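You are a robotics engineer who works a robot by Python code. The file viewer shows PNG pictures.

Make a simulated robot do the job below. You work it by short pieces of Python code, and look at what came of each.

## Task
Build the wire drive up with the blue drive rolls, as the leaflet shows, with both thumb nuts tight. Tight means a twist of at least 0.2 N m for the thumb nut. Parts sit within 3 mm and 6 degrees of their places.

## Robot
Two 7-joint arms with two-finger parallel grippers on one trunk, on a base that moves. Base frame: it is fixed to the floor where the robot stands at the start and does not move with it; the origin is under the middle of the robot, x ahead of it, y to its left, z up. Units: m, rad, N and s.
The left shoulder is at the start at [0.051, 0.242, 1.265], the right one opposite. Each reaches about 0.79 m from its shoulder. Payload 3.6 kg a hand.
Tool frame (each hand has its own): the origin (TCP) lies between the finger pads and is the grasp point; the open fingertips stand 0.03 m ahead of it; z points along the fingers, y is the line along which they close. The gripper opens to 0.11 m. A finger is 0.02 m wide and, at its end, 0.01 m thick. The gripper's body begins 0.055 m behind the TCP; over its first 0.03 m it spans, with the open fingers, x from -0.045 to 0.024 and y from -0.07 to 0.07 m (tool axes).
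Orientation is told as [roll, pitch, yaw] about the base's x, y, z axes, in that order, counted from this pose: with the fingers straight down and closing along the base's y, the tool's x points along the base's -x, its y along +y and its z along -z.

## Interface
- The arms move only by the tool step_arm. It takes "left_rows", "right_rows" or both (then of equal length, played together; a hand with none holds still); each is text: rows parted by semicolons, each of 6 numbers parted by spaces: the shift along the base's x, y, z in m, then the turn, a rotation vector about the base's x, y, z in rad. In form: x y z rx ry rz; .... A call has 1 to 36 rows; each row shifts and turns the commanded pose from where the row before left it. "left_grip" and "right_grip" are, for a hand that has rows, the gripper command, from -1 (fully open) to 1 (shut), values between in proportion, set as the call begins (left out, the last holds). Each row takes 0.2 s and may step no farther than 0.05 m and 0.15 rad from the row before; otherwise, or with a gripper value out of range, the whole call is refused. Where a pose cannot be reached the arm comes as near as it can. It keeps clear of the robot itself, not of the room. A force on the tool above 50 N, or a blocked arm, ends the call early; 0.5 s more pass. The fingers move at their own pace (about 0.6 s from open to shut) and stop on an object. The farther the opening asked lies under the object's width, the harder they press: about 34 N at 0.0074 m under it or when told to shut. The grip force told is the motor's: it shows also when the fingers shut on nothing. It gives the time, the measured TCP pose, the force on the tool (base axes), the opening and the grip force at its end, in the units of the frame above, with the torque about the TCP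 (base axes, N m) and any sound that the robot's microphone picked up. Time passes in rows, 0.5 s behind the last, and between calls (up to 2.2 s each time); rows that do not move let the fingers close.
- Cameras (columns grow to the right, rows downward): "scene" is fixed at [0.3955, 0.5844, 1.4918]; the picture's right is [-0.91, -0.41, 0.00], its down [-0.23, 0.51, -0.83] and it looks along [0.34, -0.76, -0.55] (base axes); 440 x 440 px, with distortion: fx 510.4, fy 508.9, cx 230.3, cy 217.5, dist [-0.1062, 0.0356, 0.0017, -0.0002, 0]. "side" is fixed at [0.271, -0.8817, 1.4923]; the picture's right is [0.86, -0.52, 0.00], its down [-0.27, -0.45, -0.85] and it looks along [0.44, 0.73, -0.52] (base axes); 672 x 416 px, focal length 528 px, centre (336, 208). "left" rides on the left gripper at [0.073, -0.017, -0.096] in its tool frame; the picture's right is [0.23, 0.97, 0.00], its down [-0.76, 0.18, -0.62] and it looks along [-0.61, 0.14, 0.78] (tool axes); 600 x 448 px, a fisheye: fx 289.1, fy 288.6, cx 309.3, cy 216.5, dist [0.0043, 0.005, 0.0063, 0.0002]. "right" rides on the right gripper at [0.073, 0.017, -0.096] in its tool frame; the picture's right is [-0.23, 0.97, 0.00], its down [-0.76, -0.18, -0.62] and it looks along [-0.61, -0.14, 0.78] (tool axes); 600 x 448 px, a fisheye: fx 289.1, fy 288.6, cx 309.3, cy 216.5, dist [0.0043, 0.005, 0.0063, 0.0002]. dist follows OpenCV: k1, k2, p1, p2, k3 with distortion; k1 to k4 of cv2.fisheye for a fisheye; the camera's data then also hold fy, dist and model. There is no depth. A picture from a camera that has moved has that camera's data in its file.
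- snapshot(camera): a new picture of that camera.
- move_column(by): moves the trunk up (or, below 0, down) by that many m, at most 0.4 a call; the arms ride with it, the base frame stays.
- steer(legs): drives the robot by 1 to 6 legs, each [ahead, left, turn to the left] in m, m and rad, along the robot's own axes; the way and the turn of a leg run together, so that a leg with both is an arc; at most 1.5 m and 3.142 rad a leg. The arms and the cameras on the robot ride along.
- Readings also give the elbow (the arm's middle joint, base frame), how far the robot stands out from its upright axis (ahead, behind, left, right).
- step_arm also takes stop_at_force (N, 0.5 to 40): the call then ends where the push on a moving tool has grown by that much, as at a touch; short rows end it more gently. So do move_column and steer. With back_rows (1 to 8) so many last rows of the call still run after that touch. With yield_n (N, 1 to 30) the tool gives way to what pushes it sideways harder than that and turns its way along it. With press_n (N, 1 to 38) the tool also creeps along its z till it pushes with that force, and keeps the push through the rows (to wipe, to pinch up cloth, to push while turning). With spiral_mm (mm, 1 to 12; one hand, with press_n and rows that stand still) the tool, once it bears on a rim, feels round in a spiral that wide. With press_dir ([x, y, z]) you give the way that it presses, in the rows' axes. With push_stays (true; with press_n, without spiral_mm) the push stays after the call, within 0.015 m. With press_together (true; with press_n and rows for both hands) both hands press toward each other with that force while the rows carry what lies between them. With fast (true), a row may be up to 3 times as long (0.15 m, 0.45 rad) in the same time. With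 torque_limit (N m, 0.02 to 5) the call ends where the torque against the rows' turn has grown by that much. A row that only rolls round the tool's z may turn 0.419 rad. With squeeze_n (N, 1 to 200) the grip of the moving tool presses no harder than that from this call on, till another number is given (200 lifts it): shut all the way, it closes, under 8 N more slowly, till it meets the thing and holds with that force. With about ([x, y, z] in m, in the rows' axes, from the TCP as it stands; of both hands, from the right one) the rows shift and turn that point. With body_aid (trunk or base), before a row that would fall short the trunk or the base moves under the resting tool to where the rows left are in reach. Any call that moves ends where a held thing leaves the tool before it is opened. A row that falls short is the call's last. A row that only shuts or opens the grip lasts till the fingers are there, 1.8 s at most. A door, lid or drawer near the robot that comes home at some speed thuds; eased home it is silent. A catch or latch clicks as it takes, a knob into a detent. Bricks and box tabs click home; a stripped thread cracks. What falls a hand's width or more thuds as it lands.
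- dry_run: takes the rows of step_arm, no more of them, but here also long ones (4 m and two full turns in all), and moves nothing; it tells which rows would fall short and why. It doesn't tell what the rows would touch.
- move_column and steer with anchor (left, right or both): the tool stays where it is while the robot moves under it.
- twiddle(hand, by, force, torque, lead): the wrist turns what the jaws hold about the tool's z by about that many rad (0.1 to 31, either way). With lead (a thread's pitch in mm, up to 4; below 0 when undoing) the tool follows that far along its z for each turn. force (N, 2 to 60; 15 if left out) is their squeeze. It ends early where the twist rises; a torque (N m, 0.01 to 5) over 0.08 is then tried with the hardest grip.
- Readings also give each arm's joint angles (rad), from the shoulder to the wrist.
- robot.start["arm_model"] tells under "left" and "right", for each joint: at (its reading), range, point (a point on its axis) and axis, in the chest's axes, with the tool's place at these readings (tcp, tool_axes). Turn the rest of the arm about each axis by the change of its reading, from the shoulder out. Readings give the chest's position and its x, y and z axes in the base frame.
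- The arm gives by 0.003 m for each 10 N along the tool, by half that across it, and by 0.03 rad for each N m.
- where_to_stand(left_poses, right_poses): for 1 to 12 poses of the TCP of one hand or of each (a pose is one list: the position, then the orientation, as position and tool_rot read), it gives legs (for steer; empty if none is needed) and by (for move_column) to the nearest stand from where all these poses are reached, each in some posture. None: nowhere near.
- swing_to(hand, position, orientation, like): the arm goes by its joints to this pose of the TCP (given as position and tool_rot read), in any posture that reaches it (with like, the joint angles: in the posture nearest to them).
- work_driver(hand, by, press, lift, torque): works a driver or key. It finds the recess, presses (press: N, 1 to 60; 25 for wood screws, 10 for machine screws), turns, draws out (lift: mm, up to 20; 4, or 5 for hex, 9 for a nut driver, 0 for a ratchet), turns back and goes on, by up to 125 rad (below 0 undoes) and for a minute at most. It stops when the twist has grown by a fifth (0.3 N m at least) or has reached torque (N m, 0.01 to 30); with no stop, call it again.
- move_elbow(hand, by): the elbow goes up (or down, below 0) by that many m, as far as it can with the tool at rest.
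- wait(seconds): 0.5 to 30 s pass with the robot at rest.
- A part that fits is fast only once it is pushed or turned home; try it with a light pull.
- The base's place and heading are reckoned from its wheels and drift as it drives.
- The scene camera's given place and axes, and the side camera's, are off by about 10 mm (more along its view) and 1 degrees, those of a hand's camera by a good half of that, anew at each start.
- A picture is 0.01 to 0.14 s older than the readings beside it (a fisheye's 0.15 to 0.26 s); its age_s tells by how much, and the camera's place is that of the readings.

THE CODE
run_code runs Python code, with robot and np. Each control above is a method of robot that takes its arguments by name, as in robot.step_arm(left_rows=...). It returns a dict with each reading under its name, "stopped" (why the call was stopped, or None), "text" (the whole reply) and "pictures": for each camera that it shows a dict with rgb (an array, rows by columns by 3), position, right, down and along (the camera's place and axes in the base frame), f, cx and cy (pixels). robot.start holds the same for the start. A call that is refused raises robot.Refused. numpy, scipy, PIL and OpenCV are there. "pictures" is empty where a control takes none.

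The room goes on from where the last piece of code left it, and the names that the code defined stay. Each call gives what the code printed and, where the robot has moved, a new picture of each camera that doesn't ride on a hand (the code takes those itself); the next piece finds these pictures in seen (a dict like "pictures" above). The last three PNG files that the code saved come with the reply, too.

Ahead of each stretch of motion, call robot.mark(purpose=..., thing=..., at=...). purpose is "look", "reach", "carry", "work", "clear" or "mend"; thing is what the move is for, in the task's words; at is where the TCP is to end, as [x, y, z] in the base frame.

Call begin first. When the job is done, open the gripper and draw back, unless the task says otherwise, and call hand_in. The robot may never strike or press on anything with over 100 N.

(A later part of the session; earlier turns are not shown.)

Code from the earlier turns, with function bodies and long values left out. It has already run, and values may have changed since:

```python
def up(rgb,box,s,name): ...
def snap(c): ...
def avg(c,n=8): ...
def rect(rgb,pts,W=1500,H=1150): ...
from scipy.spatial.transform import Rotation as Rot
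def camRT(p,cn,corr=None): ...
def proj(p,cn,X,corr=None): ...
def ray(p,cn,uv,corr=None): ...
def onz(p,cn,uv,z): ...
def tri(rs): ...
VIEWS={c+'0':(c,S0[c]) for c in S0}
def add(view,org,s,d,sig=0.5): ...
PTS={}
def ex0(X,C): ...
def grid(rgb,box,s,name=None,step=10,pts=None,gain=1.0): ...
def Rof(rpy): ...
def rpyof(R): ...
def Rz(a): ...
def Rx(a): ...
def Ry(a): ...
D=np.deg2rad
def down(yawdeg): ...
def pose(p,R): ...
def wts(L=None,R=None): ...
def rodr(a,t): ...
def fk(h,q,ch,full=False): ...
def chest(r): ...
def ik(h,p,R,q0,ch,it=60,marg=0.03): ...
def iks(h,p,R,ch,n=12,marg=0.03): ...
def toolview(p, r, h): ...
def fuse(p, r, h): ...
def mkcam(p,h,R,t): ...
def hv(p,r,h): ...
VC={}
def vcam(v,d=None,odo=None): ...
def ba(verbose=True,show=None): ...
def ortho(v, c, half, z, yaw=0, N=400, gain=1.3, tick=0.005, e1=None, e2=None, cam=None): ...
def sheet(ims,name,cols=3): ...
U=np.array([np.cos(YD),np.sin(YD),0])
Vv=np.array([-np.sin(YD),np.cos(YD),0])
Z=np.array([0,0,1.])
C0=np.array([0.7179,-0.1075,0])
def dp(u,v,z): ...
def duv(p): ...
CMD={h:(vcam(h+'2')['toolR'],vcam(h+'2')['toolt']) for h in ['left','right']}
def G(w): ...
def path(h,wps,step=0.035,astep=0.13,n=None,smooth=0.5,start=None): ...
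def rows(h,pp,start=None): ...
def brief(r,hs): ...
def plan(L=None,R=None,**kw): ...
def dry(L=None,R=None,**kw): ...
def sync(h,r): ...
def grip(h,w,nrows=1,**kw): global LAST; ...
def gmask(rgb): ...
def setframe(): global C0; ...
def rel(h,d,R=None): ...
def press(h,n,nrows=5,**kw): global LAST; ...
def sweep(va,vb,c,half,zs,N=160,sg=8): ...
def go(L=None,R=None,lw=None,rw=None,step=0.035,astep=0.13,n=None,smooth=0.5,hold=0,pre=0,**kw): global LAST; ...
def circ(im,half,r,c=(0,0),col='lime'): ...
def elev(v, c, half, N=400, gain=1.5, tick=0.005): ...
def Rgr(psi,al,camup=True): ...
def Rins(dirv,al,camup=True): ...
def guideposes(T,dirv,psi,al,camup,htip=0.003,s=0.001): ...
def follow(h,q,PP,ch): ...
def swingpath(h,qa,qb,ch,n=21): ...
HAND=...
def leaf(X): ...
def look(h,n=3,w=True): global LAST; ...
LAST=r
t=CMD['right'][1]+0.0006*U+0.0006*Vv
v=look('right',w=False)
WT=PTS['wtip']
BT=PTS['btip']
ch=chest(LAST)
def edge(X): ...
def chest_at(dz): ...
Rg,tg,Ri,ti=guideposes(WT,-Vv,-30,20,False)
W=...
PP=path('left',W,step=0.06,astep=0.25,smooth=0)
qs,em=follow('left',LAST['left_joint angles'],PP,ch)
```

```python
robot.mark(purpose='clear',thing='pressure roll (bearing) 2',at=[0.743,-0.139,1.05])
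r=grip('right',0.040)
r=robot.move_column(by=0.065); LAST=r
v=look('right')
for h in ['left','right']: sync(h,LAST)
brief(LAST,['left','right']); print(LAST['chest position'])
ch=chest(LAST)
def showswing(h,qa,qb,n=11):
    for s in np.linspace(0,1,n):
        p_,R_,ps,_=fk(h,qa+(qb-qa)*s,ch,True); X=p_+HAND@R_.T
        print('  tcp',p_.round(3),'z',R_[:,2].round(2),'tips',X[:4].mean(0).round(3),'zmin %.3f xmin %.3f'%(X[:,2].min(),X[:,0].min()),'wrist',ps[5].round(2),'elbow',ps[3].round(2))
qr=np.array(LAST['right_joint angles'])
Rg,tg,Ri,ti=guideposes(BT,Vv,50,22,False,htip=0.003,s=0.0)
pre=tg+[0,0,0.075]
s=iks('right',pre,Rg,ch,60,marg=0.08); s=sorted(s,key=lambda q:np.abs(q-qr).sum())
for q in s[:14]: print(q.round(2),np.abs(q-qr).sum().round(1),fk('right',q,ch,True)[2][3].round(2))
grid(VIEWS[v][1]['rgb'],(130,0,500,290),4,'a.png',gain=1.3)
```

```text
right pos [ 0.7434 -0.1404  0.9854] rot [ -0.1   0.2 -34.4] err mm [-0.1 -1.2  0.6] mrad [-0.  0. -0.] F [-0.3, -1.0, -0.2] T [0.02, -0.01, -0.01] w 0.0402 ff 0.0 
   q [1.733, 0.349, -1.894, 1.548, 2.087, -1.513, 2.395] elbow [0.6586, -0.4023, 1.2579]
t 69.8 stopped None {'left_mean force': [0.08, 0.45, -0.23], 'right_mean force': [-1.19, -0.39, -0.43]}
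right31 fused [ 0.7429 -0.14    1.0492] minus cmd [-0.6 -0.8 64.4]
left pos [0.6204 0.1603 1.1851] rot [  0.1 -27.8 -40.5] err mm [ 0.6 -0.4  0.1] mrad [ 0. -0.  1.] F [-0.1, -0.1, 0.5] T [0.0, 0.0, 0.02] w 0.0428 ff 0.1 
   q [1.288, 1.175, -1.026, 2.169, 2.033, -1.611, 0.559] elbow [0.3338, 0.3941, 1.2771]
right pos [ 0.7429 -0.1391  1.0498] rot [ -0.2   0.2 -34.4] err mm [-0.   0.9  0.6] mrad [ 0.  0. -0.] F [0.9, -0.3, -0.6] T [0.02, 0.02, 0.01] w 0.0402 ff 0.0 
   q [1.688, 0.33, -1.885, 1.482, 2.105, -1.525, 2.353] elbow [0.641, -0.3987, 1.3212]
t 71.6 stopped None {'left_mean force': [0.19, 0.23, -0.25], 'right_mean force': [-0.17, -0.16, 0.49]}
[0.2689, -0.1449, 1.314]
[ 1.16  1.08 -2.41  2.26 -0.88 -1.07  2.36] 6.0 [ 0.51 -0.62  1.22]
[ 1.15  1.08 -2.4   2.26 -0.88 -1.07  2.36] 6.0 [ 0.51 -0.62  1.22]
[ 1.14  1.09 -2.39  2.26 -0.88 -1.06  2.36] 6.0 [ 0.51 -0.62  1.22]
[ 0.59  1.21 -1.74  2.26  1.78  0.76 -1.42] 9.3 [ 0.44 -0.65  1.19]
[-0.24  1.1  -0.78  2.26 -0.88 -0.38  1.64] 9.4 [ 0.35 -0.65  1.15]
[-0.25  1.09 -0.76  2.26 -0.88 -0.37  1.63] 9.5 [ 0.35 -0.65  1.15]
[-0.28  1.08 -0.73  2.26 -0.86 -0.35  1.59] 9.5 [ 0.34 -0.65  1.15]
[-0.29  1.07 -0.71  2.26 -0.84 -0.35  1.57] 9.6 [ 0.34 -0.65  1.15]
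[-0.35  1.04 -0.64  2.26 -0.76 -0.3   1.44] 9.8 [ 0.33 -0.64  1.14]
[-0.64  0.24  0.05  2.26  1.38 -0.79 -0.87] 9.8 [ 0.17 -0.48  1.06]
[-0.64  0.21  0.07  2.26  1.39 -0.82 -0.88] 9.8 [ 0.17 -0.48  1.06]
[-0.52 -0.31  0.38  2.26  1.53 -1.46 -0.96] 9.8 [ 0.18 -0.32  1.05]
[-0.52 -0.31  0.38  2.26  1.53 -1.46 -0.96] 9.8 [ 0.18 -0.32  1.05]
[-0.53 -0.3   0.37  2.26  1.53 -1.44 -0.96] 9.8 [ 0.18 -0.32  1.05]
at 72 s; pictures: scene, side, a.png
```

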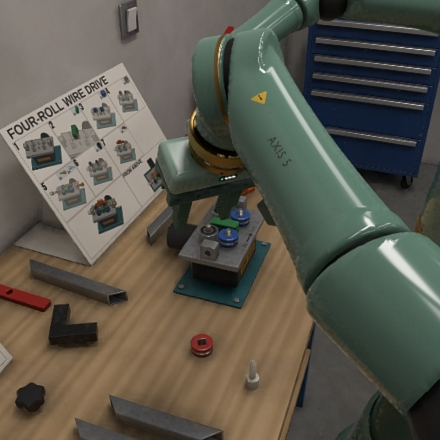

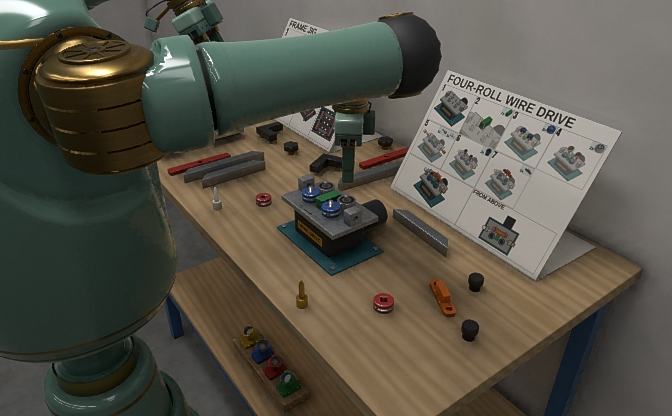

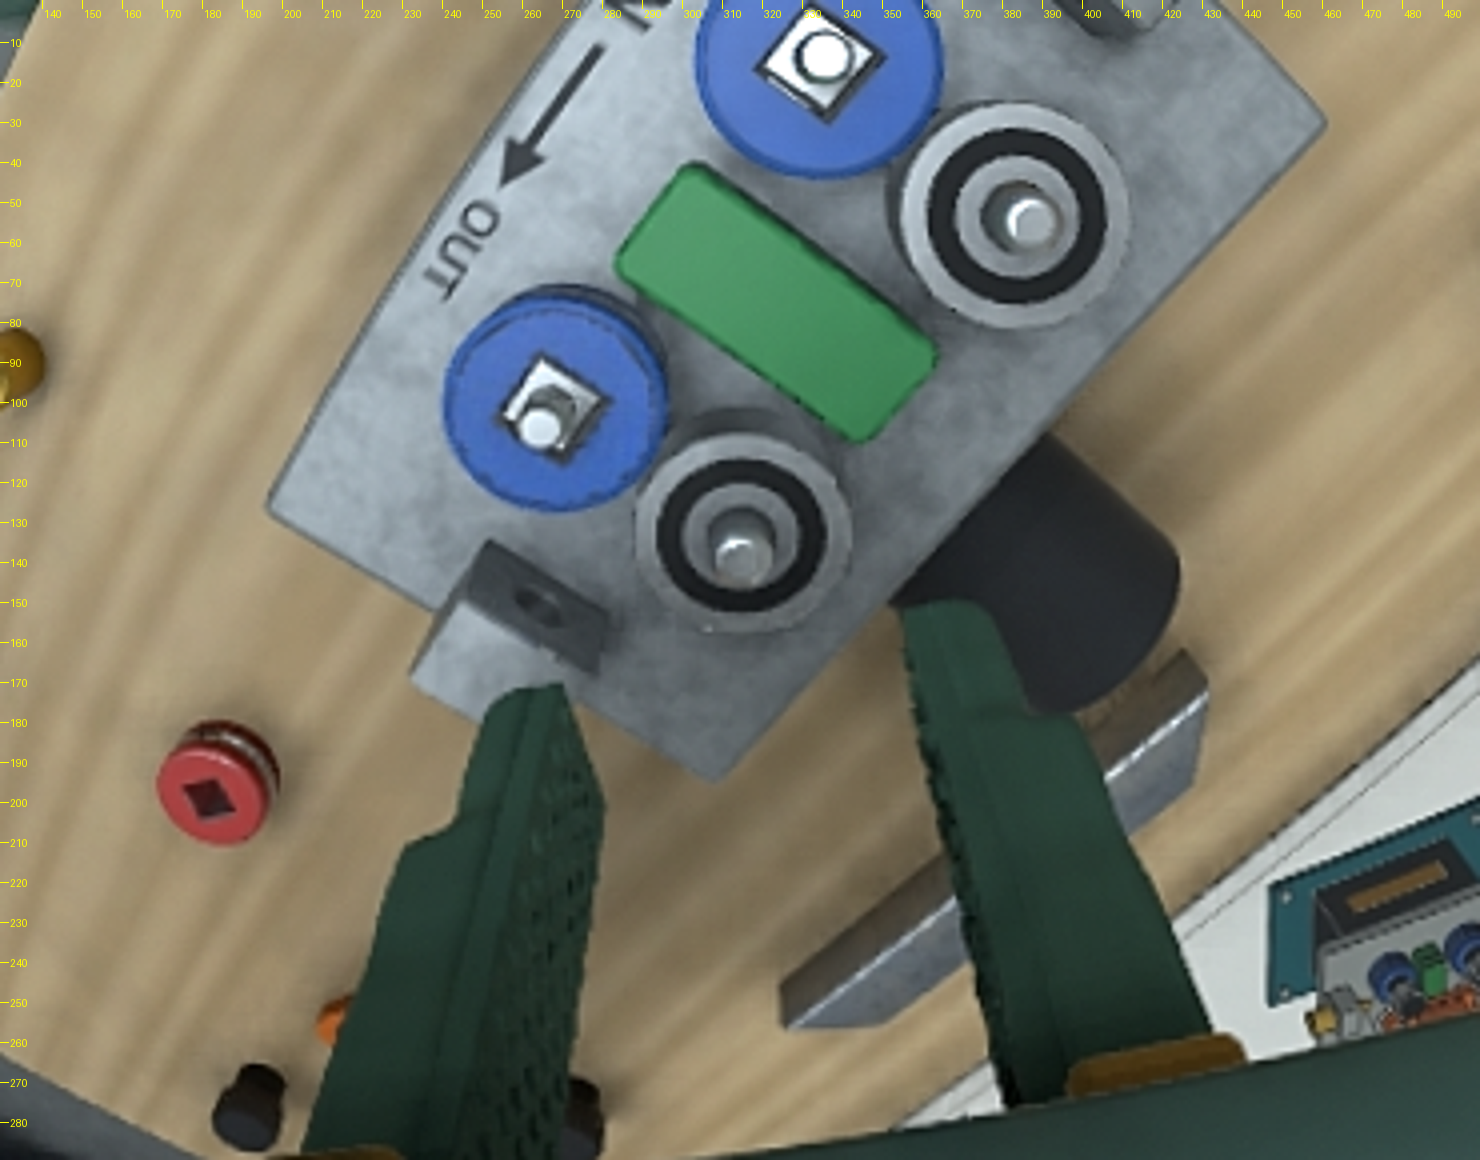

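```python
qa,e=ik('right',pre,Rg,[1.05,1.11,-2.3,2.26,1.65,1.0,-1.38],ch); print(qa.round(2),e); showswing('right',qr,qa)
qb,e=ik('right',pre,Rg,[1.05,1.11,-2.3,2.26,-0.9,-1.0,2.36],ch); print(qb.round(2),e); showswing('right',qr,qb)
W=[((0.66,-0.21,1.03),Rgr(10,65,False)),(pre,Rg),(tg,None),(tg+[0,0,0.06],None),(ti(-0.03)+[0,0,0.02],Ri),(ti(0.024),None)]
PP=path('right',W,step=0.04,astep=0.15,smooth=0.3); print(len(PP)); d=robot.dry_run(right_rows=rows('right',PP)); print(d['text'])
qs,em=follow('right',qr,PP,ch); print(em)
for q in qs[::2]: print(q.round(2),fk('right',q,ch,True)[2][3].round(2))
```

```text
[ 1.07  1.12 -2.3   2.26  1.7   1.   -1.36] 2.4901869314163e-06
  tcp [ 0.742 -0.139  1.052] z [-0.  0. -1.] tips [ 0.742 -0.139  1.022] zmin 1.022 xmin 0.632 wrist [ 0.74 -0.14  1.24] elbow [ 0.64 -0.4   1.32]
  tcp [ 0.717 -0.139  1.014] z [-0.09  0.16 -0.98] tips [ 0.715 -0.134  0.985] zmin 0.976 xmin 0.610 wrist [ 0.73 -0.17  1.2 ] elbow [ 0.64 -0.42  1.3 ]
  tcp [ 0.691 -0.139  0.985] z [-0.14  0.32 -0.94] tips [ 0.687 -0.129  0.957] zmin 0.935 xmin 0.590 wrist [ 0.72 -0.2   1.16] elbow [ 0.63 -0.45  1.28]
  tcp [ 0.666 -0.14   0.963] z [-0.17  0.48 -0.86] tips [ 0.661 -0.125  0.937] zmin 0.904 xmin 0.570 wrist [ 0.7  -0.23  1.13] elbow [ 0.63 -0.47  1.27]
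  tcp [ 0.642 -0.143  0.95 ] z [-0.15  0.62 -0.77] tips [ 0.637 -0.124  0.926] zmin 0.885 xmin 0.541 wrist [ 0.67 -0.26  1.1 ] elbow [ 0.61 -0.5   1.25]
  tcp [ 0.621 -0.15   0.943] z [-0.1   0.73 -0.67] tips [ 0.618 -0.128  0.922] zmin 0.874 xmin 0.515 wrist [ 0.64 -0.29  1.07] elbow [ 0.6  -0.52  1.24]
  tcp [ 0.605 -0.161  0.941] z [-0.01  0.82 -0.57] tips [ 0.604 -0.137  0.924] zmin 0.874 xmin 0.494 wrist [ 0.61 -0.32  1.05] elbow [ 0.58 -0.55  1.23]
  tcp [ 0.592 -0.179  0.943] z [ 0.12  0.87 -0.48] tips [ 0.595 -0.153  0.929] zmin 0.884 xmin 0.473 wrist [ 0.57 -0.34  1.03] elbow [ 0.56 -0.57  1.22]
  tcp [ 0.582 -0.203  0.948] z [ 0.27  0.87 -0.42] tips [ 0.59  -0.177  0.935] zmin 0.880 xmin 0.457 wrist [ 0.53 -0.37  1.03] elbow [ 0.54 -0.59  1.21]
  tcp [ 0.574 -0.234  0.953] z [ 0.44  0.82 -0.38] tips [ 0.587 -0.21   0.941] zmin 0.878 xmin 0.445 wrist [ 0.49 -0.39  1.02] elbow [ 0.52 -0.61  1.21]
  tcp [ 0.565 -0.273  0.958] z [ 0.6   0.71 -0.37] tips [ 0.583 -0.251  0.947] zmin 0.888 xmin 0.434 wrist [ 0.45 -0.41  1.03] elbow [ 0.5  -0.63  1.21]
[ 1.07  1.12 -2.3   2.26 -0.9  -1.01  2.32] 1.7197059479186213e-06
  tcp [ 0.742 -0.139  1.052] z [-0.  0. -1.] tips [ 0.742 -0.139  1.022] zmin 1.022 xmin 0.632 wrist [ 0.74 -0.14  1.24] elbow [ 0.64 -0.4   1.32]
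  tcp [ 0.766 -0.182  1.015] z [ 0.17 -0.07 -0.98] tips [ 0.771 -0.184  0.985] zmin 0.981 xmin 0.633 wrist [ 0.73 -0.17  1.2 ] elbow [ 0.64 -0.42  1.3 ]
  tcp [ 0.782 -0.218  0.985] z [ 0.33 -0.1  -0.94] tips [ 0.792 -0.221  0.956] zmin 0.950 xmin 0.631 wrist [ 0.72 -0.2   1.16] elbow [ 0.63 -0.45  1.28]
  tcp [ 0.788 -0.247  0.961] z [ 0.48 -0.09 -0.87] tips [ 0.802 -0.25   0.935] zmin 0.926 xmin 0.624 wrist [ 0.7  -0.23  1.13] elbow [ 0.63 -0.47  1.27]
  tcp [ 0.784 -0.268  0.944] z [ 0.59 -0.04 -0.8 ] tips [ 0.802 -0.269  0.92 ] zmin 0.910 xmin 0.615 wrist [ 0.67 -0.26  1.1 ] elbow [ 0.61 -0.5   1.25]
  tcp [ 0.77  -0.28   0.931] z [ 0.68  0.05 -0.73] tips [ 0.79  -0.279  0.909] zmin 0.899 xmin 0.600 wrist [ 0.64 -0.29  1.07] elbow [ 0.6  -0.52  1.24]
  tcp [ 0.745 -0.286  0.924] z [ 0.73  0.17 -0.66] tips [ 0.767 -0.281  0.904] zmin 0.894 xmin 0.571 wrist [ 0.61 -0.32  1.05] elbow [ 0.58 -0.55  1.23]
  tcp [ 0.71  -0.286  0.922] z [ 0.75  0.3  -0.59] tips [ 0.733 -0.277  0.905] zmin 0.883 xmin 0.539 wrist [ 0.57 -0.34  1.03] elbow [ 0.56 -0.57  1.22]
  tcp [ 0.668 -0.283  0.927] z [ 0.72  0.45 -0.52] tips [ 0.689 -0.269  0.912] zmin 0.877 xmin 0.505 wrist [ 0.53 -0.37  1.03] elbow [ 0.54 -0.59  1.21]
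  tcp [ 0.618 -0.278  0.939] z [ 0.67  0.59 -0.45] tips [ 0.638 -0.26   0.925] zmin 0.879 xmin 0.469 wrist [ 0.49 -0.39  1.02] elbow [ 0.52 -0.61  1.21]
  tcp [ 0.565 -0.273  0.958] z [ 0.6   0.71 -0.37] tips [ 0.583 -0.251  0.947] zmin 0.888 xmin 0.434 wrist [ 0.45 -0.41  1.03] elbow [ 0.5  -0.62  1.21]
30
every row is in reach
9.394785341601814e-05
[ 1.69  0.33 -1.88  1.48  2.1  -1.52  2.35] [ 0.64 -0.4   1.32]
[ 1.7   0.41 -1.92  1.71  1.9  -1.48  2.33] [ 0.64 -0.42  1.32]
[ 1.71  0.5  -1.97  1.98  1.63 -1.47  2.31] [ 0.63 -0.45  1.32]
[ 1.69  0.6  -2.04  2.21  1.35 -1.5   2.27] [ 0.63 -0.48  1.32]
[ 1.56  0.75 -2.13  2.39  0.84 -1.49  2.26] [ 0.61 -0.53  1.28]
[ 1.4   0.91 -2.28  2.45  0.19 -1.35  2.2 ] [ 0.57 -0.57  1.25]
[ 1.27  1.03 -2.42  2.36 -0.51 -1.15  2.27] [ 0.53 -0.6   1.23]
[ 1.11  0.98 -2.44  2.13 -0.9  -1.15  2.49] [ 0.53 -0.6   1.2 ]
[ 1.11  0.98 -2.44  2.13 -0.9  -1.15  2.48] [ 0.53 -0.6   1.2 ]
[ 1.4   1.03 -2.52  2.28 -0.58 -0.9   2.09] [ 0.54 -0.6   1.25]
[ 1.64  0.96 -2.51  2.3   0.05 -0.73  1.54] [ 0.56 -0.59  1.29]
[ 1.83  0.79 -2.51  2.23  0.74 -0.71  1.04] [ 0.6  -0.55  1.34]
[ 1.95  0.57 -2.51  2.07  1.37 -0.78  0.59] [ 0.62 -0.49  1.38]
[ 1.98  0.37 -2.52  1.85  1.87 -0.98  0.24] [ 0.63 -0.42  1.39]
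[ 1.94  0.18 -2.52  1.6   2.18 -1.26  0.05] [ 0.64 -0.36  1.38]
[ 1.85  0.04 -2.48  1.45  2.25 -1.31  0.07] [ 0.63 -0.32  1.36]
at 72 s; pictures: scene, side
```

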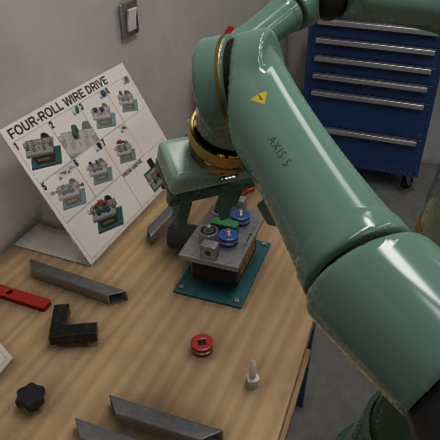

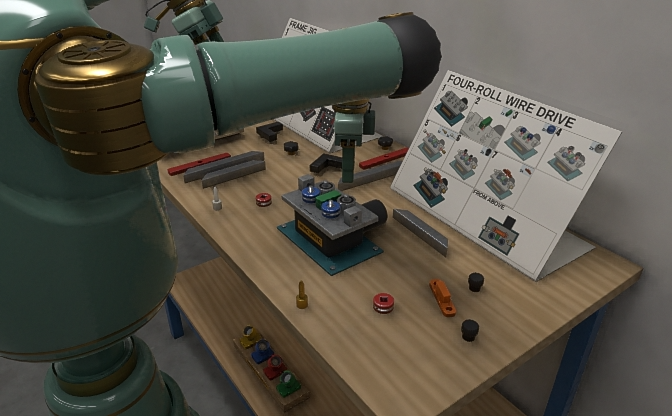

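```python
def boxpts(a,b,st=0.006):
    g=[np.linspace(a[i],b[i],max(2,int((b[i]-a[i])/st)+1)) for i in range(3)]; X=np.stack(np.meshgrid(*g),-1).reshape(-1,3)
    return X[(np.isclose(X,a)|np.isclose(X,b)).any(1)]
BODY=np.vstack([boxpts((-.045,-.07,-.11),(.028,.07,-.055),.01),boxpts((.06,-.035,-.13),(.11,.035,-.085),.01),boxpts((-.045,-.045,-.2),(.045,.045,-.11),.015)])
def handpts(w):
    F=np.vstack([boxpts((-.01,w/2,.008),(.01,w/2+.011,.03),.004),boxpts((-.01,w/2,-.055),(.01,w/2+.02,.008),.005)]); return np.vstack([F,F*[1,-1,1],BODY])
def dbox(Q,a,b): return np.linalg.norm(np.maximum(0,np.maximum(np.array(a)-Q,Q-np.array(b))),axis=1)
def dcyl(X,c,r,zt): return np.hypot(np.maximum(0,np.hypot(X[:,0]-c[0],X[:,1]-c[1])-r),np.maximum(0,X[:,2]-zt))
def clear(PP,w,skip=()):
    H=handpts(w); best={}
    for i,(R,t) in enumerate(PP):
        X=t+H@R.T; Q=np.stack([(X-C0)@U,(X-C0)@Vv,X[:,2]],1)
        d={'table':np.hypot(np.maximum(0,edge(X)),np.maximum(0,X[:,2]-0.8595)),'plate':dbox(Q,(-.054,-.089,.86),(.054,.089,.944)),'rolls':dbox(Q,(-.037,-.053,.94),(.037,.053,.976)),
           'blockL':dbox(Q,(-.0135,.0685,.94),(.0125,.088,.971)),'blockR':dbox(Q,(-.0135,-.088,.94),(.0125,-.0685,.971)),
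           'brass':dcyl(X,BT,.01,.914),'white':dcyl(X,WT,.01,.914),'redR':dcyl(X,PTS['redR'],.018,.877),'redL':dcyl(X,PTS['redL'],.018,.877),'tubes':dbox(X,(.54,.22,.86),(.8,.33,.885))}
        for k in d:
            if k not in skip and d[k].min()<best.get(k,(0.04,))[0]: best[k]=(round(float(d[k].min()),4),i)
    print(len(PP),best)
W=[((0.665,-0.205,1.04),Rgr(10,65,False)),(pre,Rg)]
clear(path('right',W+[(tg,None)],step=0.015,astep=0.06,smooth=0.8),0.04)
dry(R=W,astep=0.14)
robot.mark(purpose='reach',thing='brass outlet guide',at=tg.tolist())
r=go(R=W,astep=0.14,smooth=0.8)
v=look('right')
p=vcam(v)
grid(p['rgb'],(130,0,500,290),4,'a.png',gain=1.3,pts=[proj(p,'right',[[BT[0],BT[1],0.8595],[BT[0],BT[1],0.9135]])])
```

```text
38 {'rolls': (0.0355, 11), 'brass': (0.01, 37), 'table': (0.003, 37)}
15 rows: every row is in reach
right pos [ 0.565  -0.2729  0.9607] rot [  0.3 -68.1  49.4] err mm [ 0.1 -0.3  2.7] mrad [ 2.  1. -5.] F [-0.3, 0.6, -0.8] T [-0.06, 0.01, 0.0] w 0.0402 ff 0.0 
   q [0.977, 1.152, -2.192, 2.262, -0.922, -0.953, 2.271] elbow [0.4821, -0.6282, 1.214]
t 75.1 stopped None {}
right32 fused [ 0.5648 -0.2728  0.9601] minus cmd [-0.1 -0.2  2.1]
at 76 s; pictures: scene, side, a.png
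```

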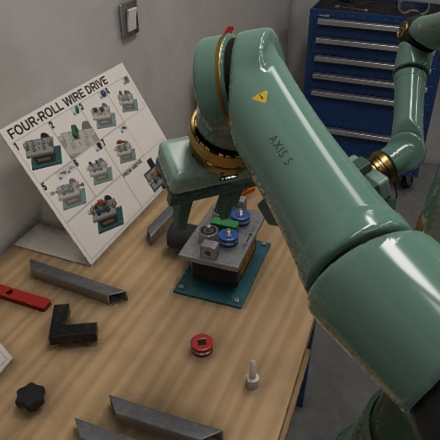

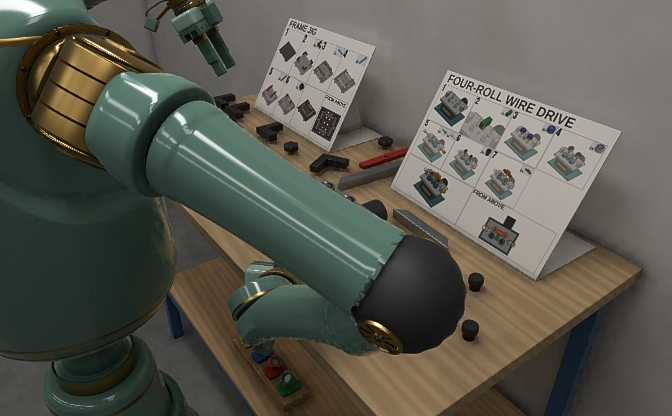

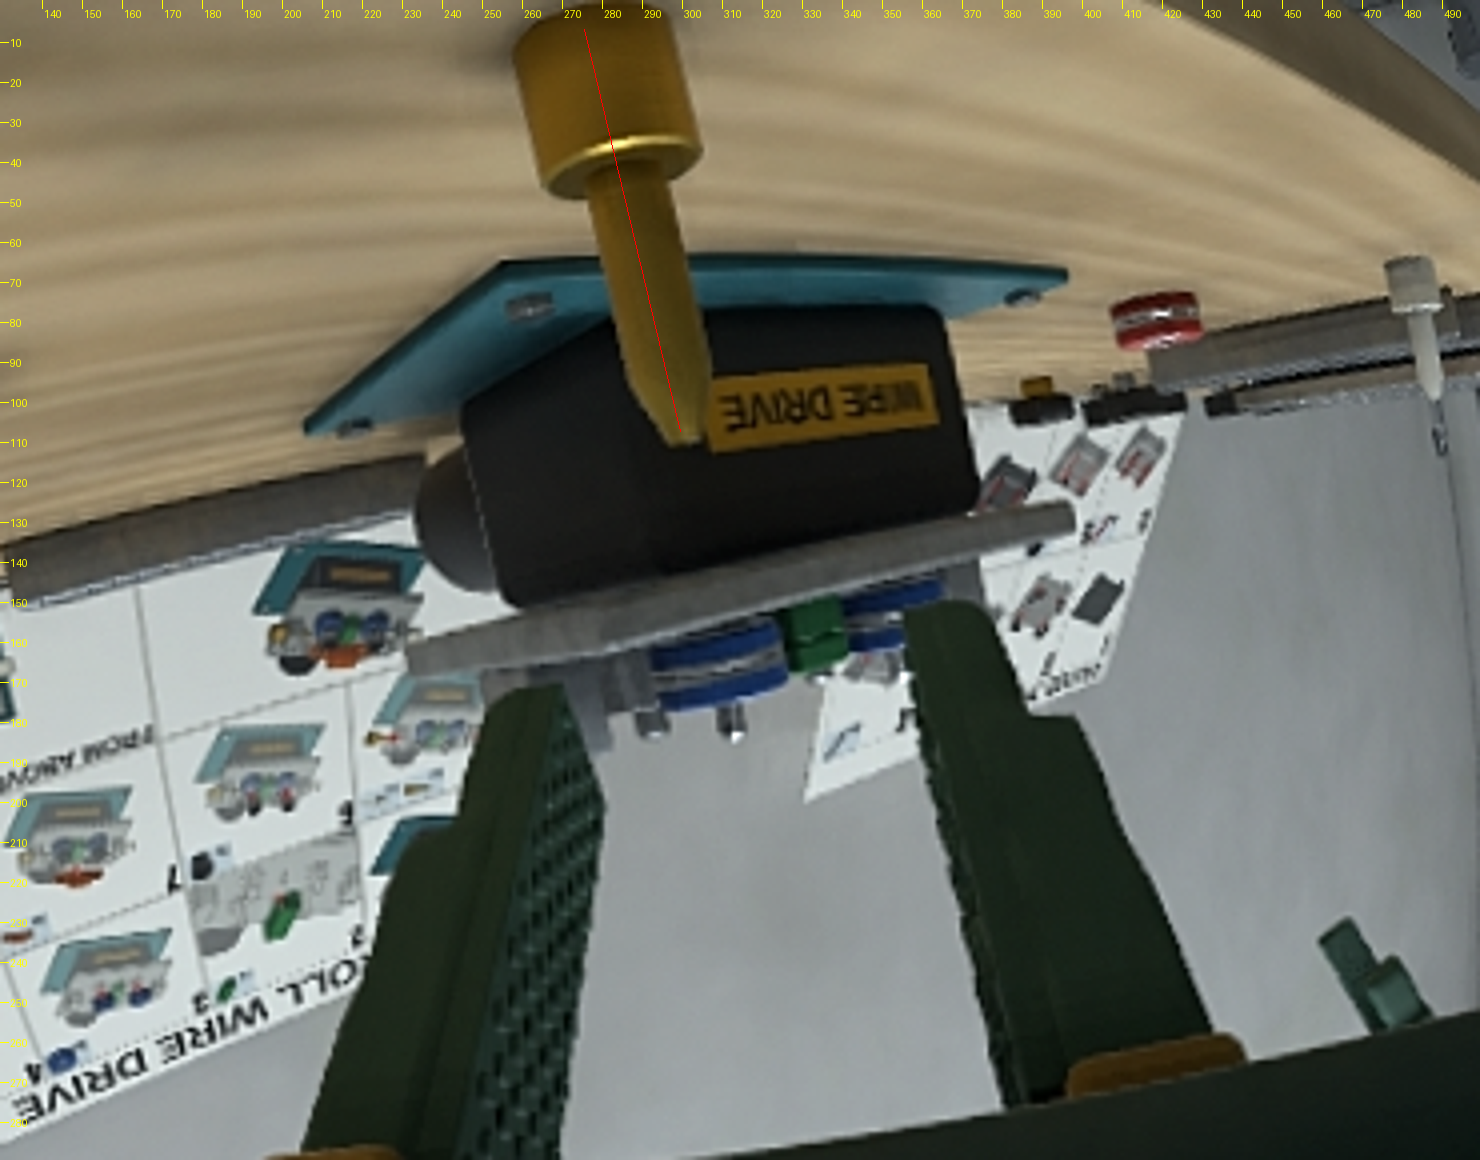

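```python
add('right32',(130,0),4,dict(btip=(683,444),wtip=(1437,399),sNR=(529,312),sNL=(1022,301),dR=(733,742),bR=(653,740)))
ba(verbose=False); setframe(); print(VC['right32'],PTS['btip'],PTS['wtip'])
p=vcam('right32')
a=np.array([0.981,-0.421,0.861]); e2=np.array([0.954,-0.001,0.862])-a; e1=np.array([1.126,-0.414,1.124])-a; c=a+e1/2+e2/2
im=ortho('right32',c,0.22,c[2],N=1200,tick=0,e1=e1/np.linalg.norm(e1),e2=e2/np.linalg.norm(e2),gain=1.2); im.save('b.png')
BT=PTS['btip']
sheet([elev('right32',(BT[0],BT[1],0.8895),.035,N=700)],'a.png',1)
```

```text
C0 [ 0.7191 -0.1069  0.    ] [array([-0.0187,  0.0341,  0.9764]), array([-0.0186, -0.0341,  0.9763]), array([0.019 , 0.0342, 0.9752]), array([ 0.0183, -0.0342,  0.9755]), array([-0.0163, -0.0002,  0.9552]), array([ 0.0155, -0.    ,  0.9552])]
[ 0.00010249  0.00039491 -0.00083267 -0.0010842   0.00112824  0.00048145] [ 0.58029065 -0.25394803  0.9142426 ] [0.56615009 0.12665883 0.91448202]
at 76 s; pictures: b.png, a.png
```

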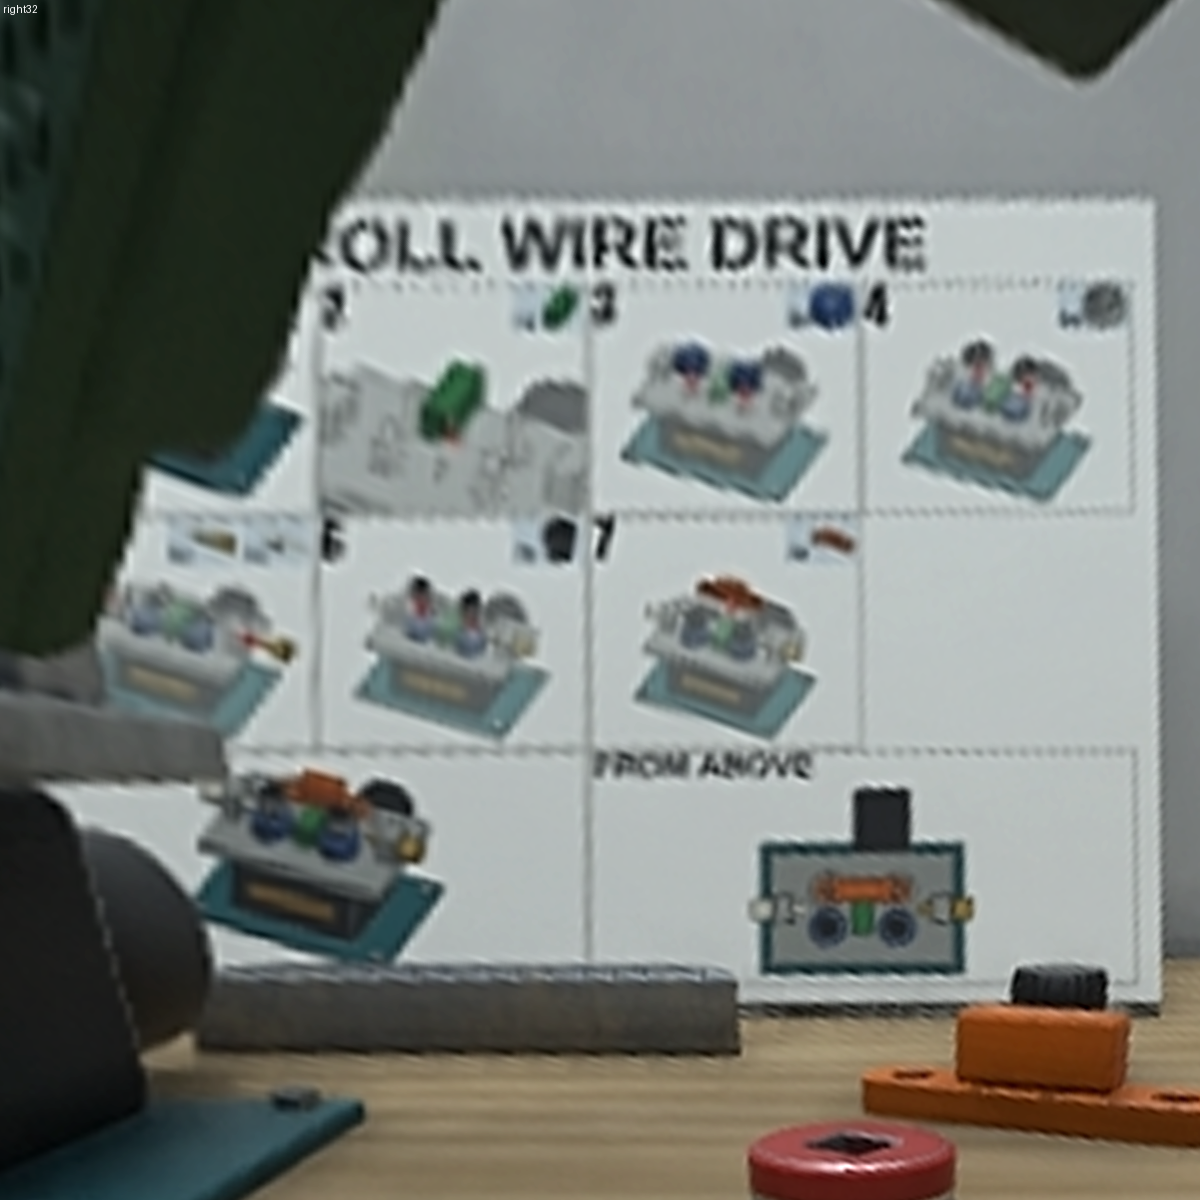

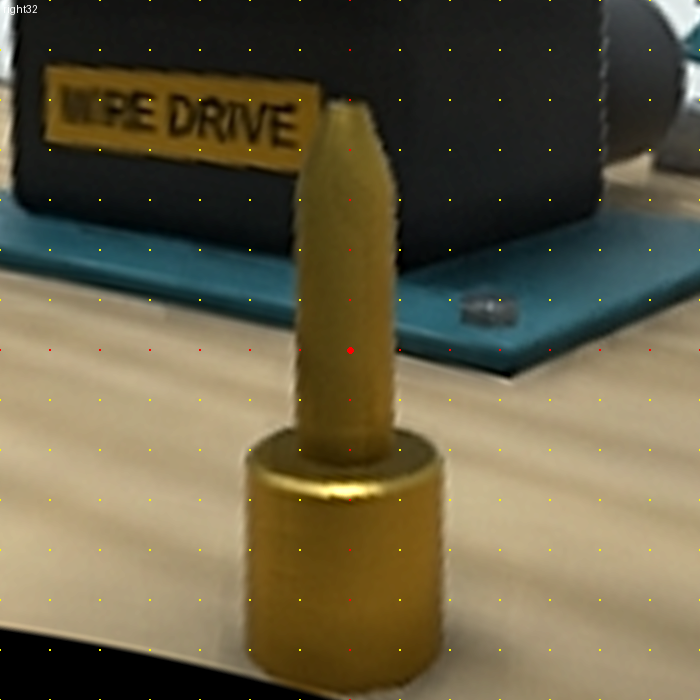

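```python
Rg,tg,Ri,ti=guideposes(BT+[-0.0003,0.0003,0],Vv,50,22,False,htip=0.003,s=0.001)
p=vcam('right32'); off=CMD['right'][1]-p['toolt']; print(off,edge(camRT(p,'right')[1]))
r=go(R=[(tg+off,None)],step=0.022)
v=look('right')
p=vcam(v); im1=grid(p['rgb'],(200,90,420,290),3,gain=1.6)
print(p['toolt']-tg)
if abs(LAST['right_contact_force'][2])<3:
    r=grip('right',0.010)
    vb=look('right'); im2=grid(VIEWS[vb][1]['rgb'],(200,90,420,290),3,gain=1.6)
    sheet([im1,im2],'a.png',2)
```

```text
[ 0.00004121 -0.00018325 -0.00125795] 0.06741310285216609
right pos [ 0.5646 -0.2707  0.8824] rot [  0.5 -68.1  49.4] err mm [-0.6  0.8  0.6] mrad [ 3.  2. -3.] F [0.0, 0.7, 0.2] T [0.02, 0.0, -0.01] w 0.0402 ff 0.1 
   q [0.806, 0.99, -2.128, 1.969, -1.052, -1.009, 2.47] elbow [0.4942, -0.6024, 1.1585]
t 76.9 stopped None {}
right33 fused [ 0.5648 -0.2711  0.882 ] minus cmd [-0.4  0.4  0.3]
[-0.00032097  0.00023236 -0.00096205]
right pos [ 0.5643 -0.2711  0.8825] rot [  0.4 -68.1  49.4] err mm [-0.9  0.4  0.7] mrad [ 3.  1. -3.] F [1.0, -0.2, 0.0] T [0.03, -0.02, -0.04] w 0.0187 ff 28.8 
   q [0.806, 0.99, -2.129, 1.97, -1.052, -1.009, 2.468] elbow [0.4906, -0.6, 1.1631]
t 78.0 stopped None {'left_mean force': [0.32, 0.13, 0.2], 'right_mean force': [0.08, -0.22, 0.24]}
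right34 fused [ 0.5643 -0.2713  0.8819] minus cmd [-0.9  0.2  0.1]
at 79 s; pictures: scene, side, a.png
```

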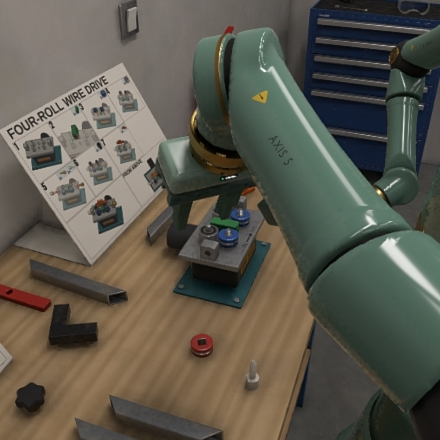

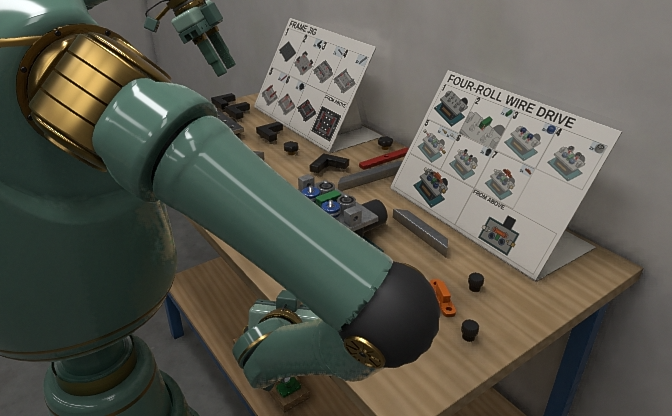

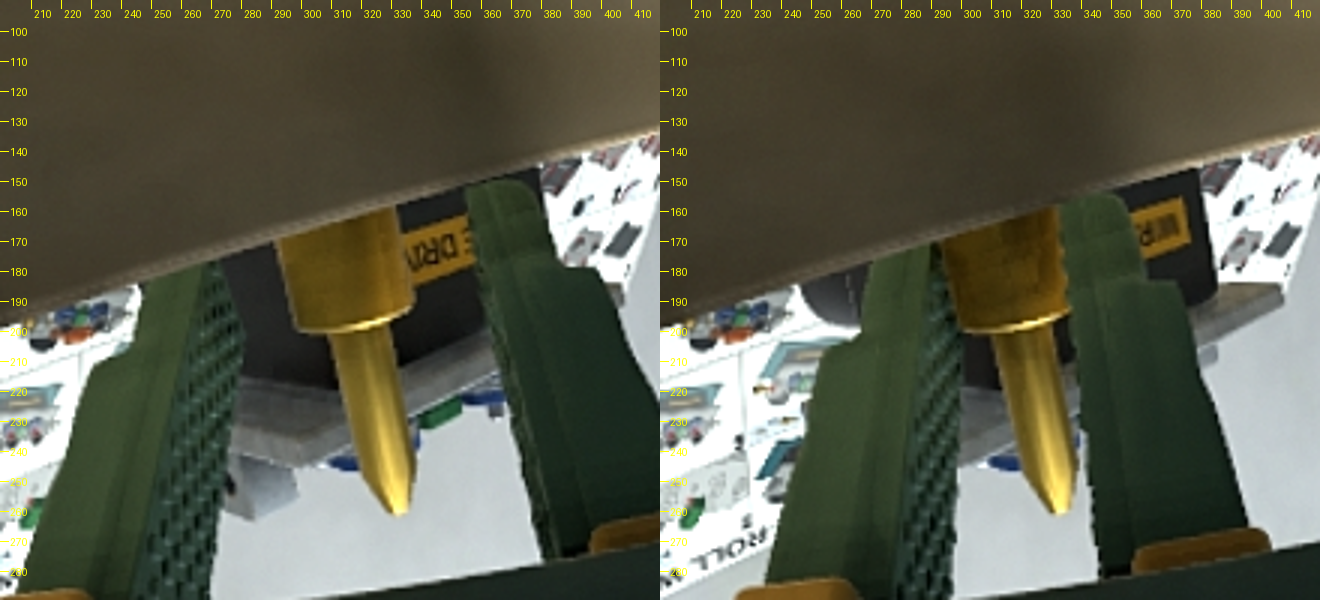

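```python
print(duv(PTS['hoR']),[duv(PTS[k]).round(4) for k in ['kR1','kR2','kR3','kR4','kL1','kL2','kL3','kL4']])
Rm=Rot.from_matrix([VIEWS[x][1]['toolR'] for x in ['right33','right34']]).mean().as_matrix(); tm=np.mean([VIEWS[x][1]['toolt'] for x in ['right33','right34']],0)+VC['right32'][:3]*0.5
gb=Rm.T@(np.array([BT[0],BT[1],0.860])-tm); ga=Rm.T@Z; print(gb,ga); gb[1]=0; ga[1]=0; ga/=np.linalg.norm(ga)
al=np.rad2deg(np.arcsin(-ga[2])); print(al)
LG=0.0543; HZ=0.9572; HU=-0.0002
def inspose(dirv,gb,al,depth,dz=0):
    R=Rins(dirv,al,False); tip=dp(HU,0,HZ+dz)-dirv*0.088+dirv*depth; return (tip-dirv*LG-R@gb,R)
W=[(CMD['right'][1]+[0,0,0.07],None),((0.61,-0.275,1.01),Rgr(60,52,False)),inspose(Vv,gb,al,-0.035,0.022),inspose(Vv,gb,al,-0.007)]
PP=path('right',W,step=0.015,astep=0.06,smooth=1.0)
clear(PP,0.019,skip=('brass',))
tips=np.array([t+R@(gb+ga*LG) for R,t in PP]); print(np.array([duv(x) for x in tips[::3]]).round(3))
dry(R=W+[inspose(Vv,gb,al,0.024)],astep=0.14)
```

```text
[ 0.00125111 -0.08619462  0.95671732] [array([-0.0135, -0.0869,  0.971 ]), array([-0.0133, -0.0685,  0.9711]), array([ 0.0129, -0.0683,  0.9706]), array([ 0.0136, -0.0863,  0.9711]), array([-0.0135,  0.0872,  0.971 ]), array([-0.0132,  0.0688,  0.9709]), array([0.0123, 0.0694, 0.971 ]), array([0.0127, 0.0867, 0.9711])]
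[ 0.0113642  -0.00100483  0.02949455] [-0.92794183  0.0020168  -0.37271959]
21.883486148045147
38 {'table': (0.0105, 0), 'blockR': (0.0304, 37), 'plate': (0.0396, 37)}
[[-0.152 -0.134  0.923]
 [-0.151 -0.133  0.967]
 [-0.142 -0.132  0.993]
 [-0.126 -0.13   1.007]
 [-0.111 -0.128  1.02 ]
 [-0.095 -0.126  1.023]
 [-0.079 -0.122  1.017]
 [-0.064 -0.12   1.009]
 [-0.049 -0.119  1.002]
 [-0.034 -0.119  0.995]
 [-0.019 -0.12   0.988]
 [-0.005 -0.121  0.981]
 [-0.    -0.1    0.961]]
18 rows: every row is in reach
at 79 s; pictures: scene, side
```

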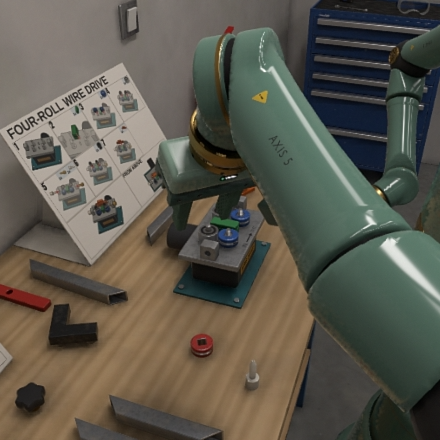

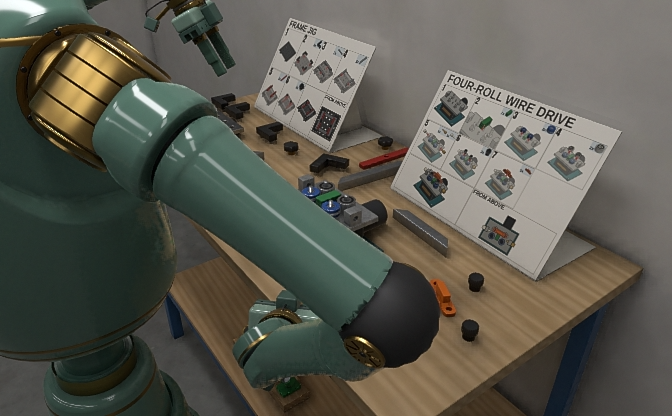

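```python
robot.mark(purpose='carry',thing='brass outlet guide',at=inspose(Vv,gb,al,0.023)[0].tolist())
r=go(R=W,astep=0.14,smooth=0.5)
v=look('right'); p=vcam(v)
s=avg('side',4); VIEWS['sideA']=('side',s)
tipw=p['toolt']+p['toolR']@(gb+ga*LG); bw=p['toolt']+p['toolR']@gb; print(duv(tipw),duv(bw))
grid(p['rgb'],(130,60,500,320),4,'a.png',gain=1.4,pts=[proj(p,'right',[bw,tipw])])
grid(s['rgb'],(310,170,410,250),10,'b.png',gain=1.5,pts=[proj(s,'side',[bw,tipw]),proj(s,'side',dp(HU,-0.087,HZ))])
```

```text
right pos [ 0.731  -0.2343  0.9816] rot [ 0.  21.7 95.1] err mm [ 0.4 -0.2  1.3] mrad [ 4.  0. -3.] F [-0.5, -1.1, -0.6] T [-0.02, -0.03, 0.03] w 0.0187 ff 28.8 
   q [1.691, 0.3, -2.178, 1.525, 2.039, -1.611, 0.222] elbow [0.6442, -0.3912, 1.3163]
t 82.4 stopped None {}
right35 fused [ 0.7309 -0.2345  0.981 ] minus cmd [ 0.4 -0.3  0.6]
[ 0.00026509 -0.09526286  0.95798458] [ 0.00004707 -0.14956182  0.95772919]
at 83 s; pictures: scene, side, a.png, b.png
```

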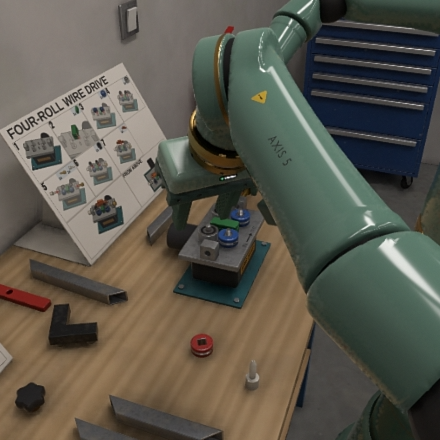

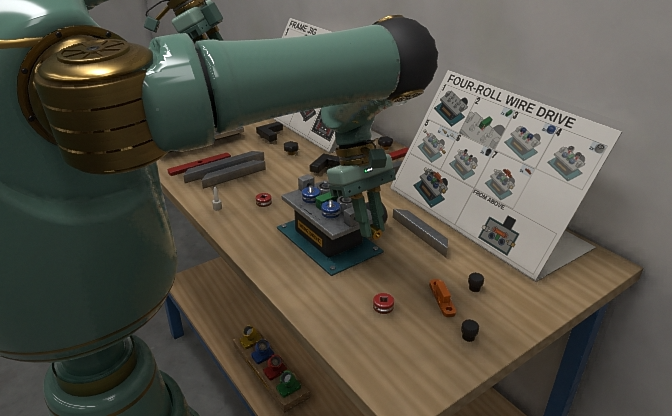

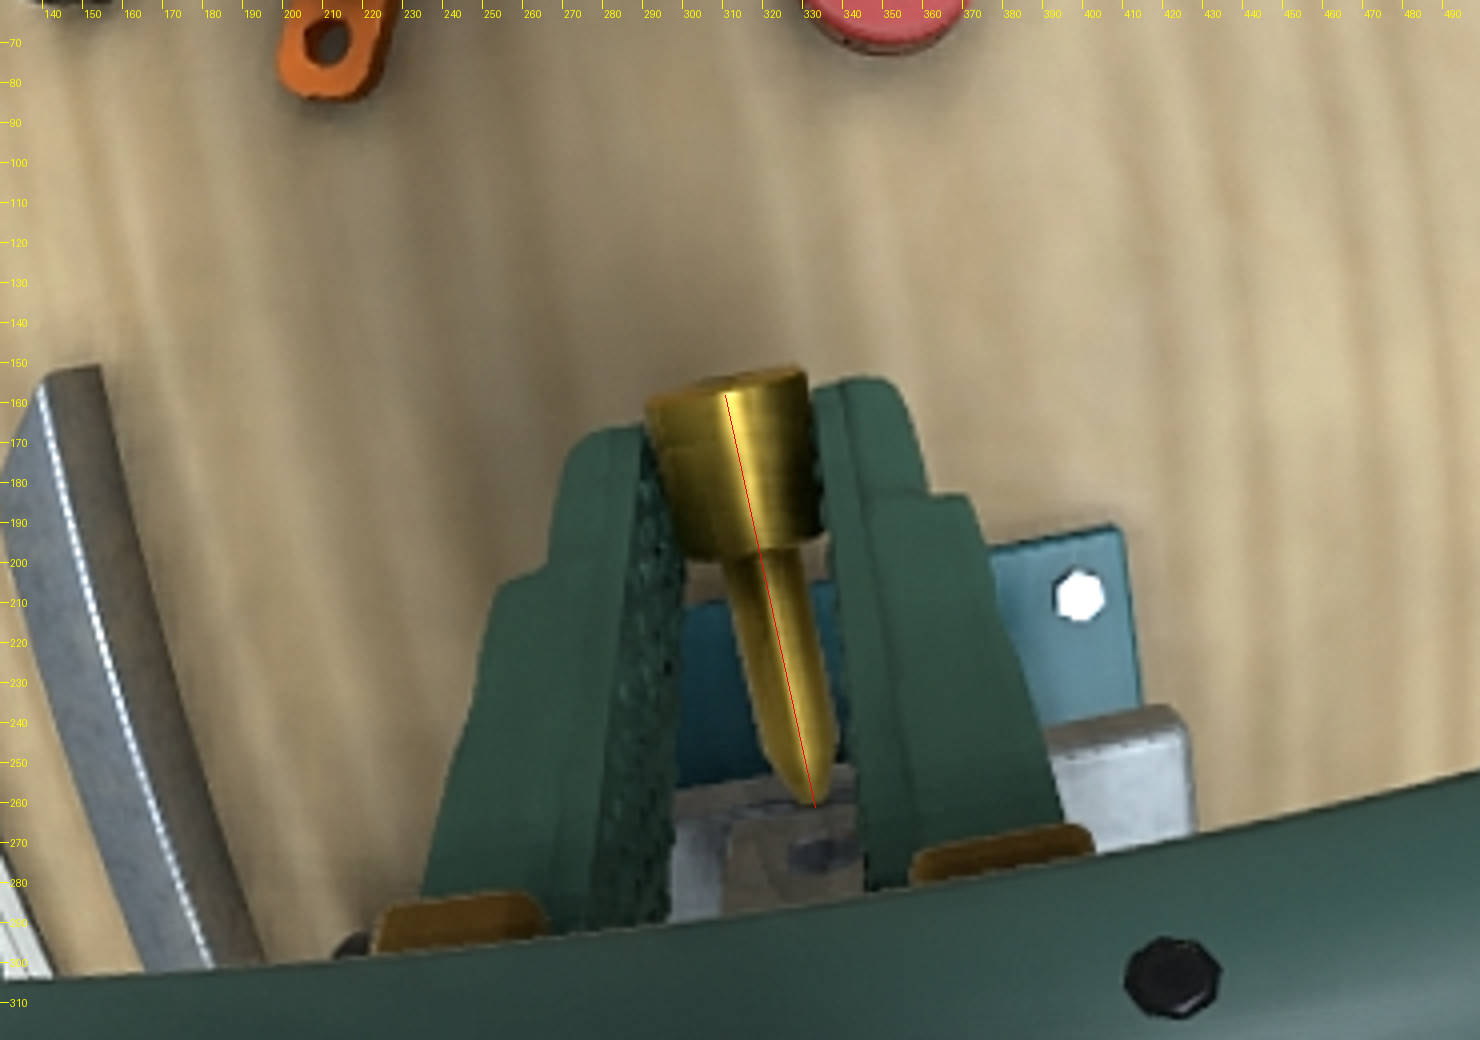

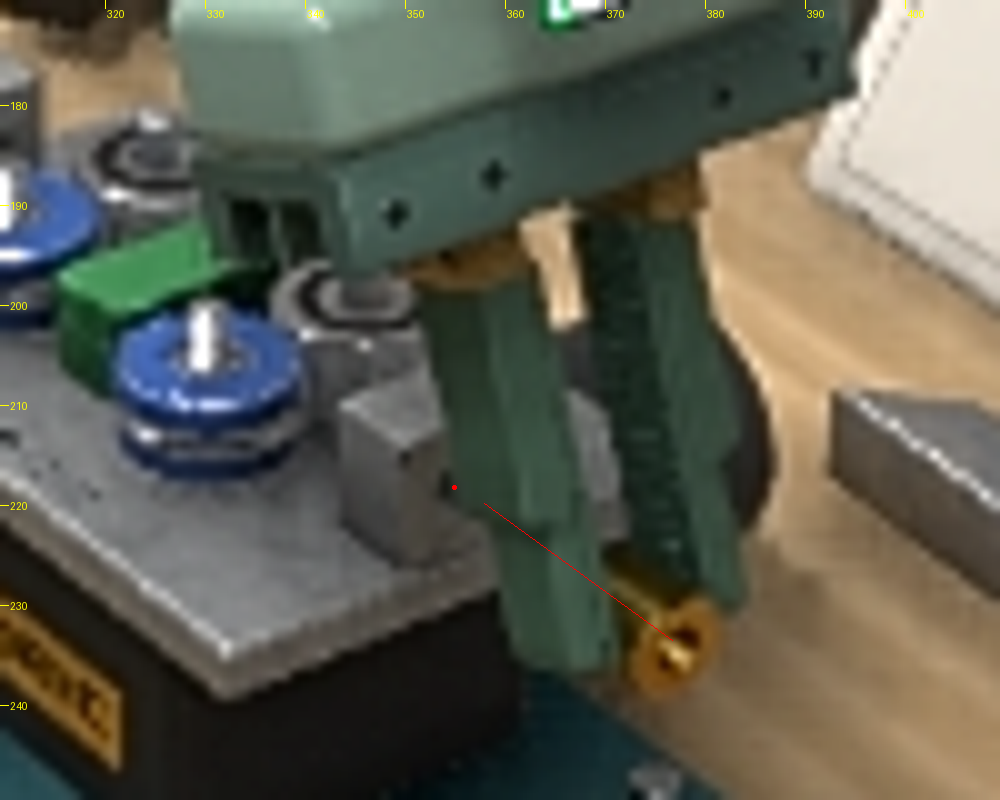

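```python
add('right35',(130,60),4,dict(sNR=(1079,596),tNR=(1118,524),h1=(326,41),pNR=(1189,729)))
ba(verbose=False); setframe(); print(VC['right35']); p=vcam('right35')
tipw=p['toolt']+p['toolR']@(gb+ga*LG); bw=p['toolt']+p['toolR']@gb; print(duv(tipw),duv(bw))
c=dp(0,-0.087,HZ); c2=dp(0,0.087,HZ); c3=dp(0,-0.0685,HZ); c4=dp(0,0.0688,HZ)
sheet([ortho(v_,cc,.02,HZ,e1=Z,e2=-U,gain=g) for v_,cc,g in [('right35',c,1.6),('side0',c,1.6),('right2',c,1.6),('left11',c3,2.2),('left9',c3,2.2),('scene0',c2,1.6),('left12',c2,2),('right27',c4,1.6),('right26',c3,1.6)]],'a.png',3)
for d in [0.02,0.022,0.024,0.026]:
    t,R=inspose(Vv,gb,al,d); clear([(R,t)],0.019,skip=('brass',))
```

```text
C0 [ 0.7191 -0.1069  0.    ] [array([-0.0187,  0.0341,  0.9765]), array([-0.0186, -0.0342,  0.9765]), array([0.019 , 0.0343, 0.9754]), array([ 0.0183, -0.0342,  0.9756]), array([-0.0163, -0.0002,  0.9553]), array([ 0.0155, -0.    ,  0.9553])]
[-0.00024786  0.00030439  0.00011641 -0.00007883  0.00105407 -0.00056223]
[-0.00001314 -0.09493161  0.95810143] [-0.00026195 -0.14923044  0.95784531]
1 {'plate': (0.0145, 0), 'rolls': (0.0359, 0), 'blockR': (0.0054, 0)}
1 {'plate': (0.0126, 0), 'rolls': (0.0341, 0), 'blockR': (0.004, 0)}
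1 {'plate': (0.0108, 0), 'rolls': (0.0322, 0), 'blockR': (0.0025, 0)}
1 {'plate': (0.009, 0), 'rolls': (0.0304, 0), 'blockR': (0.0005, 0)}
at 83 s; pictures: a.png
```

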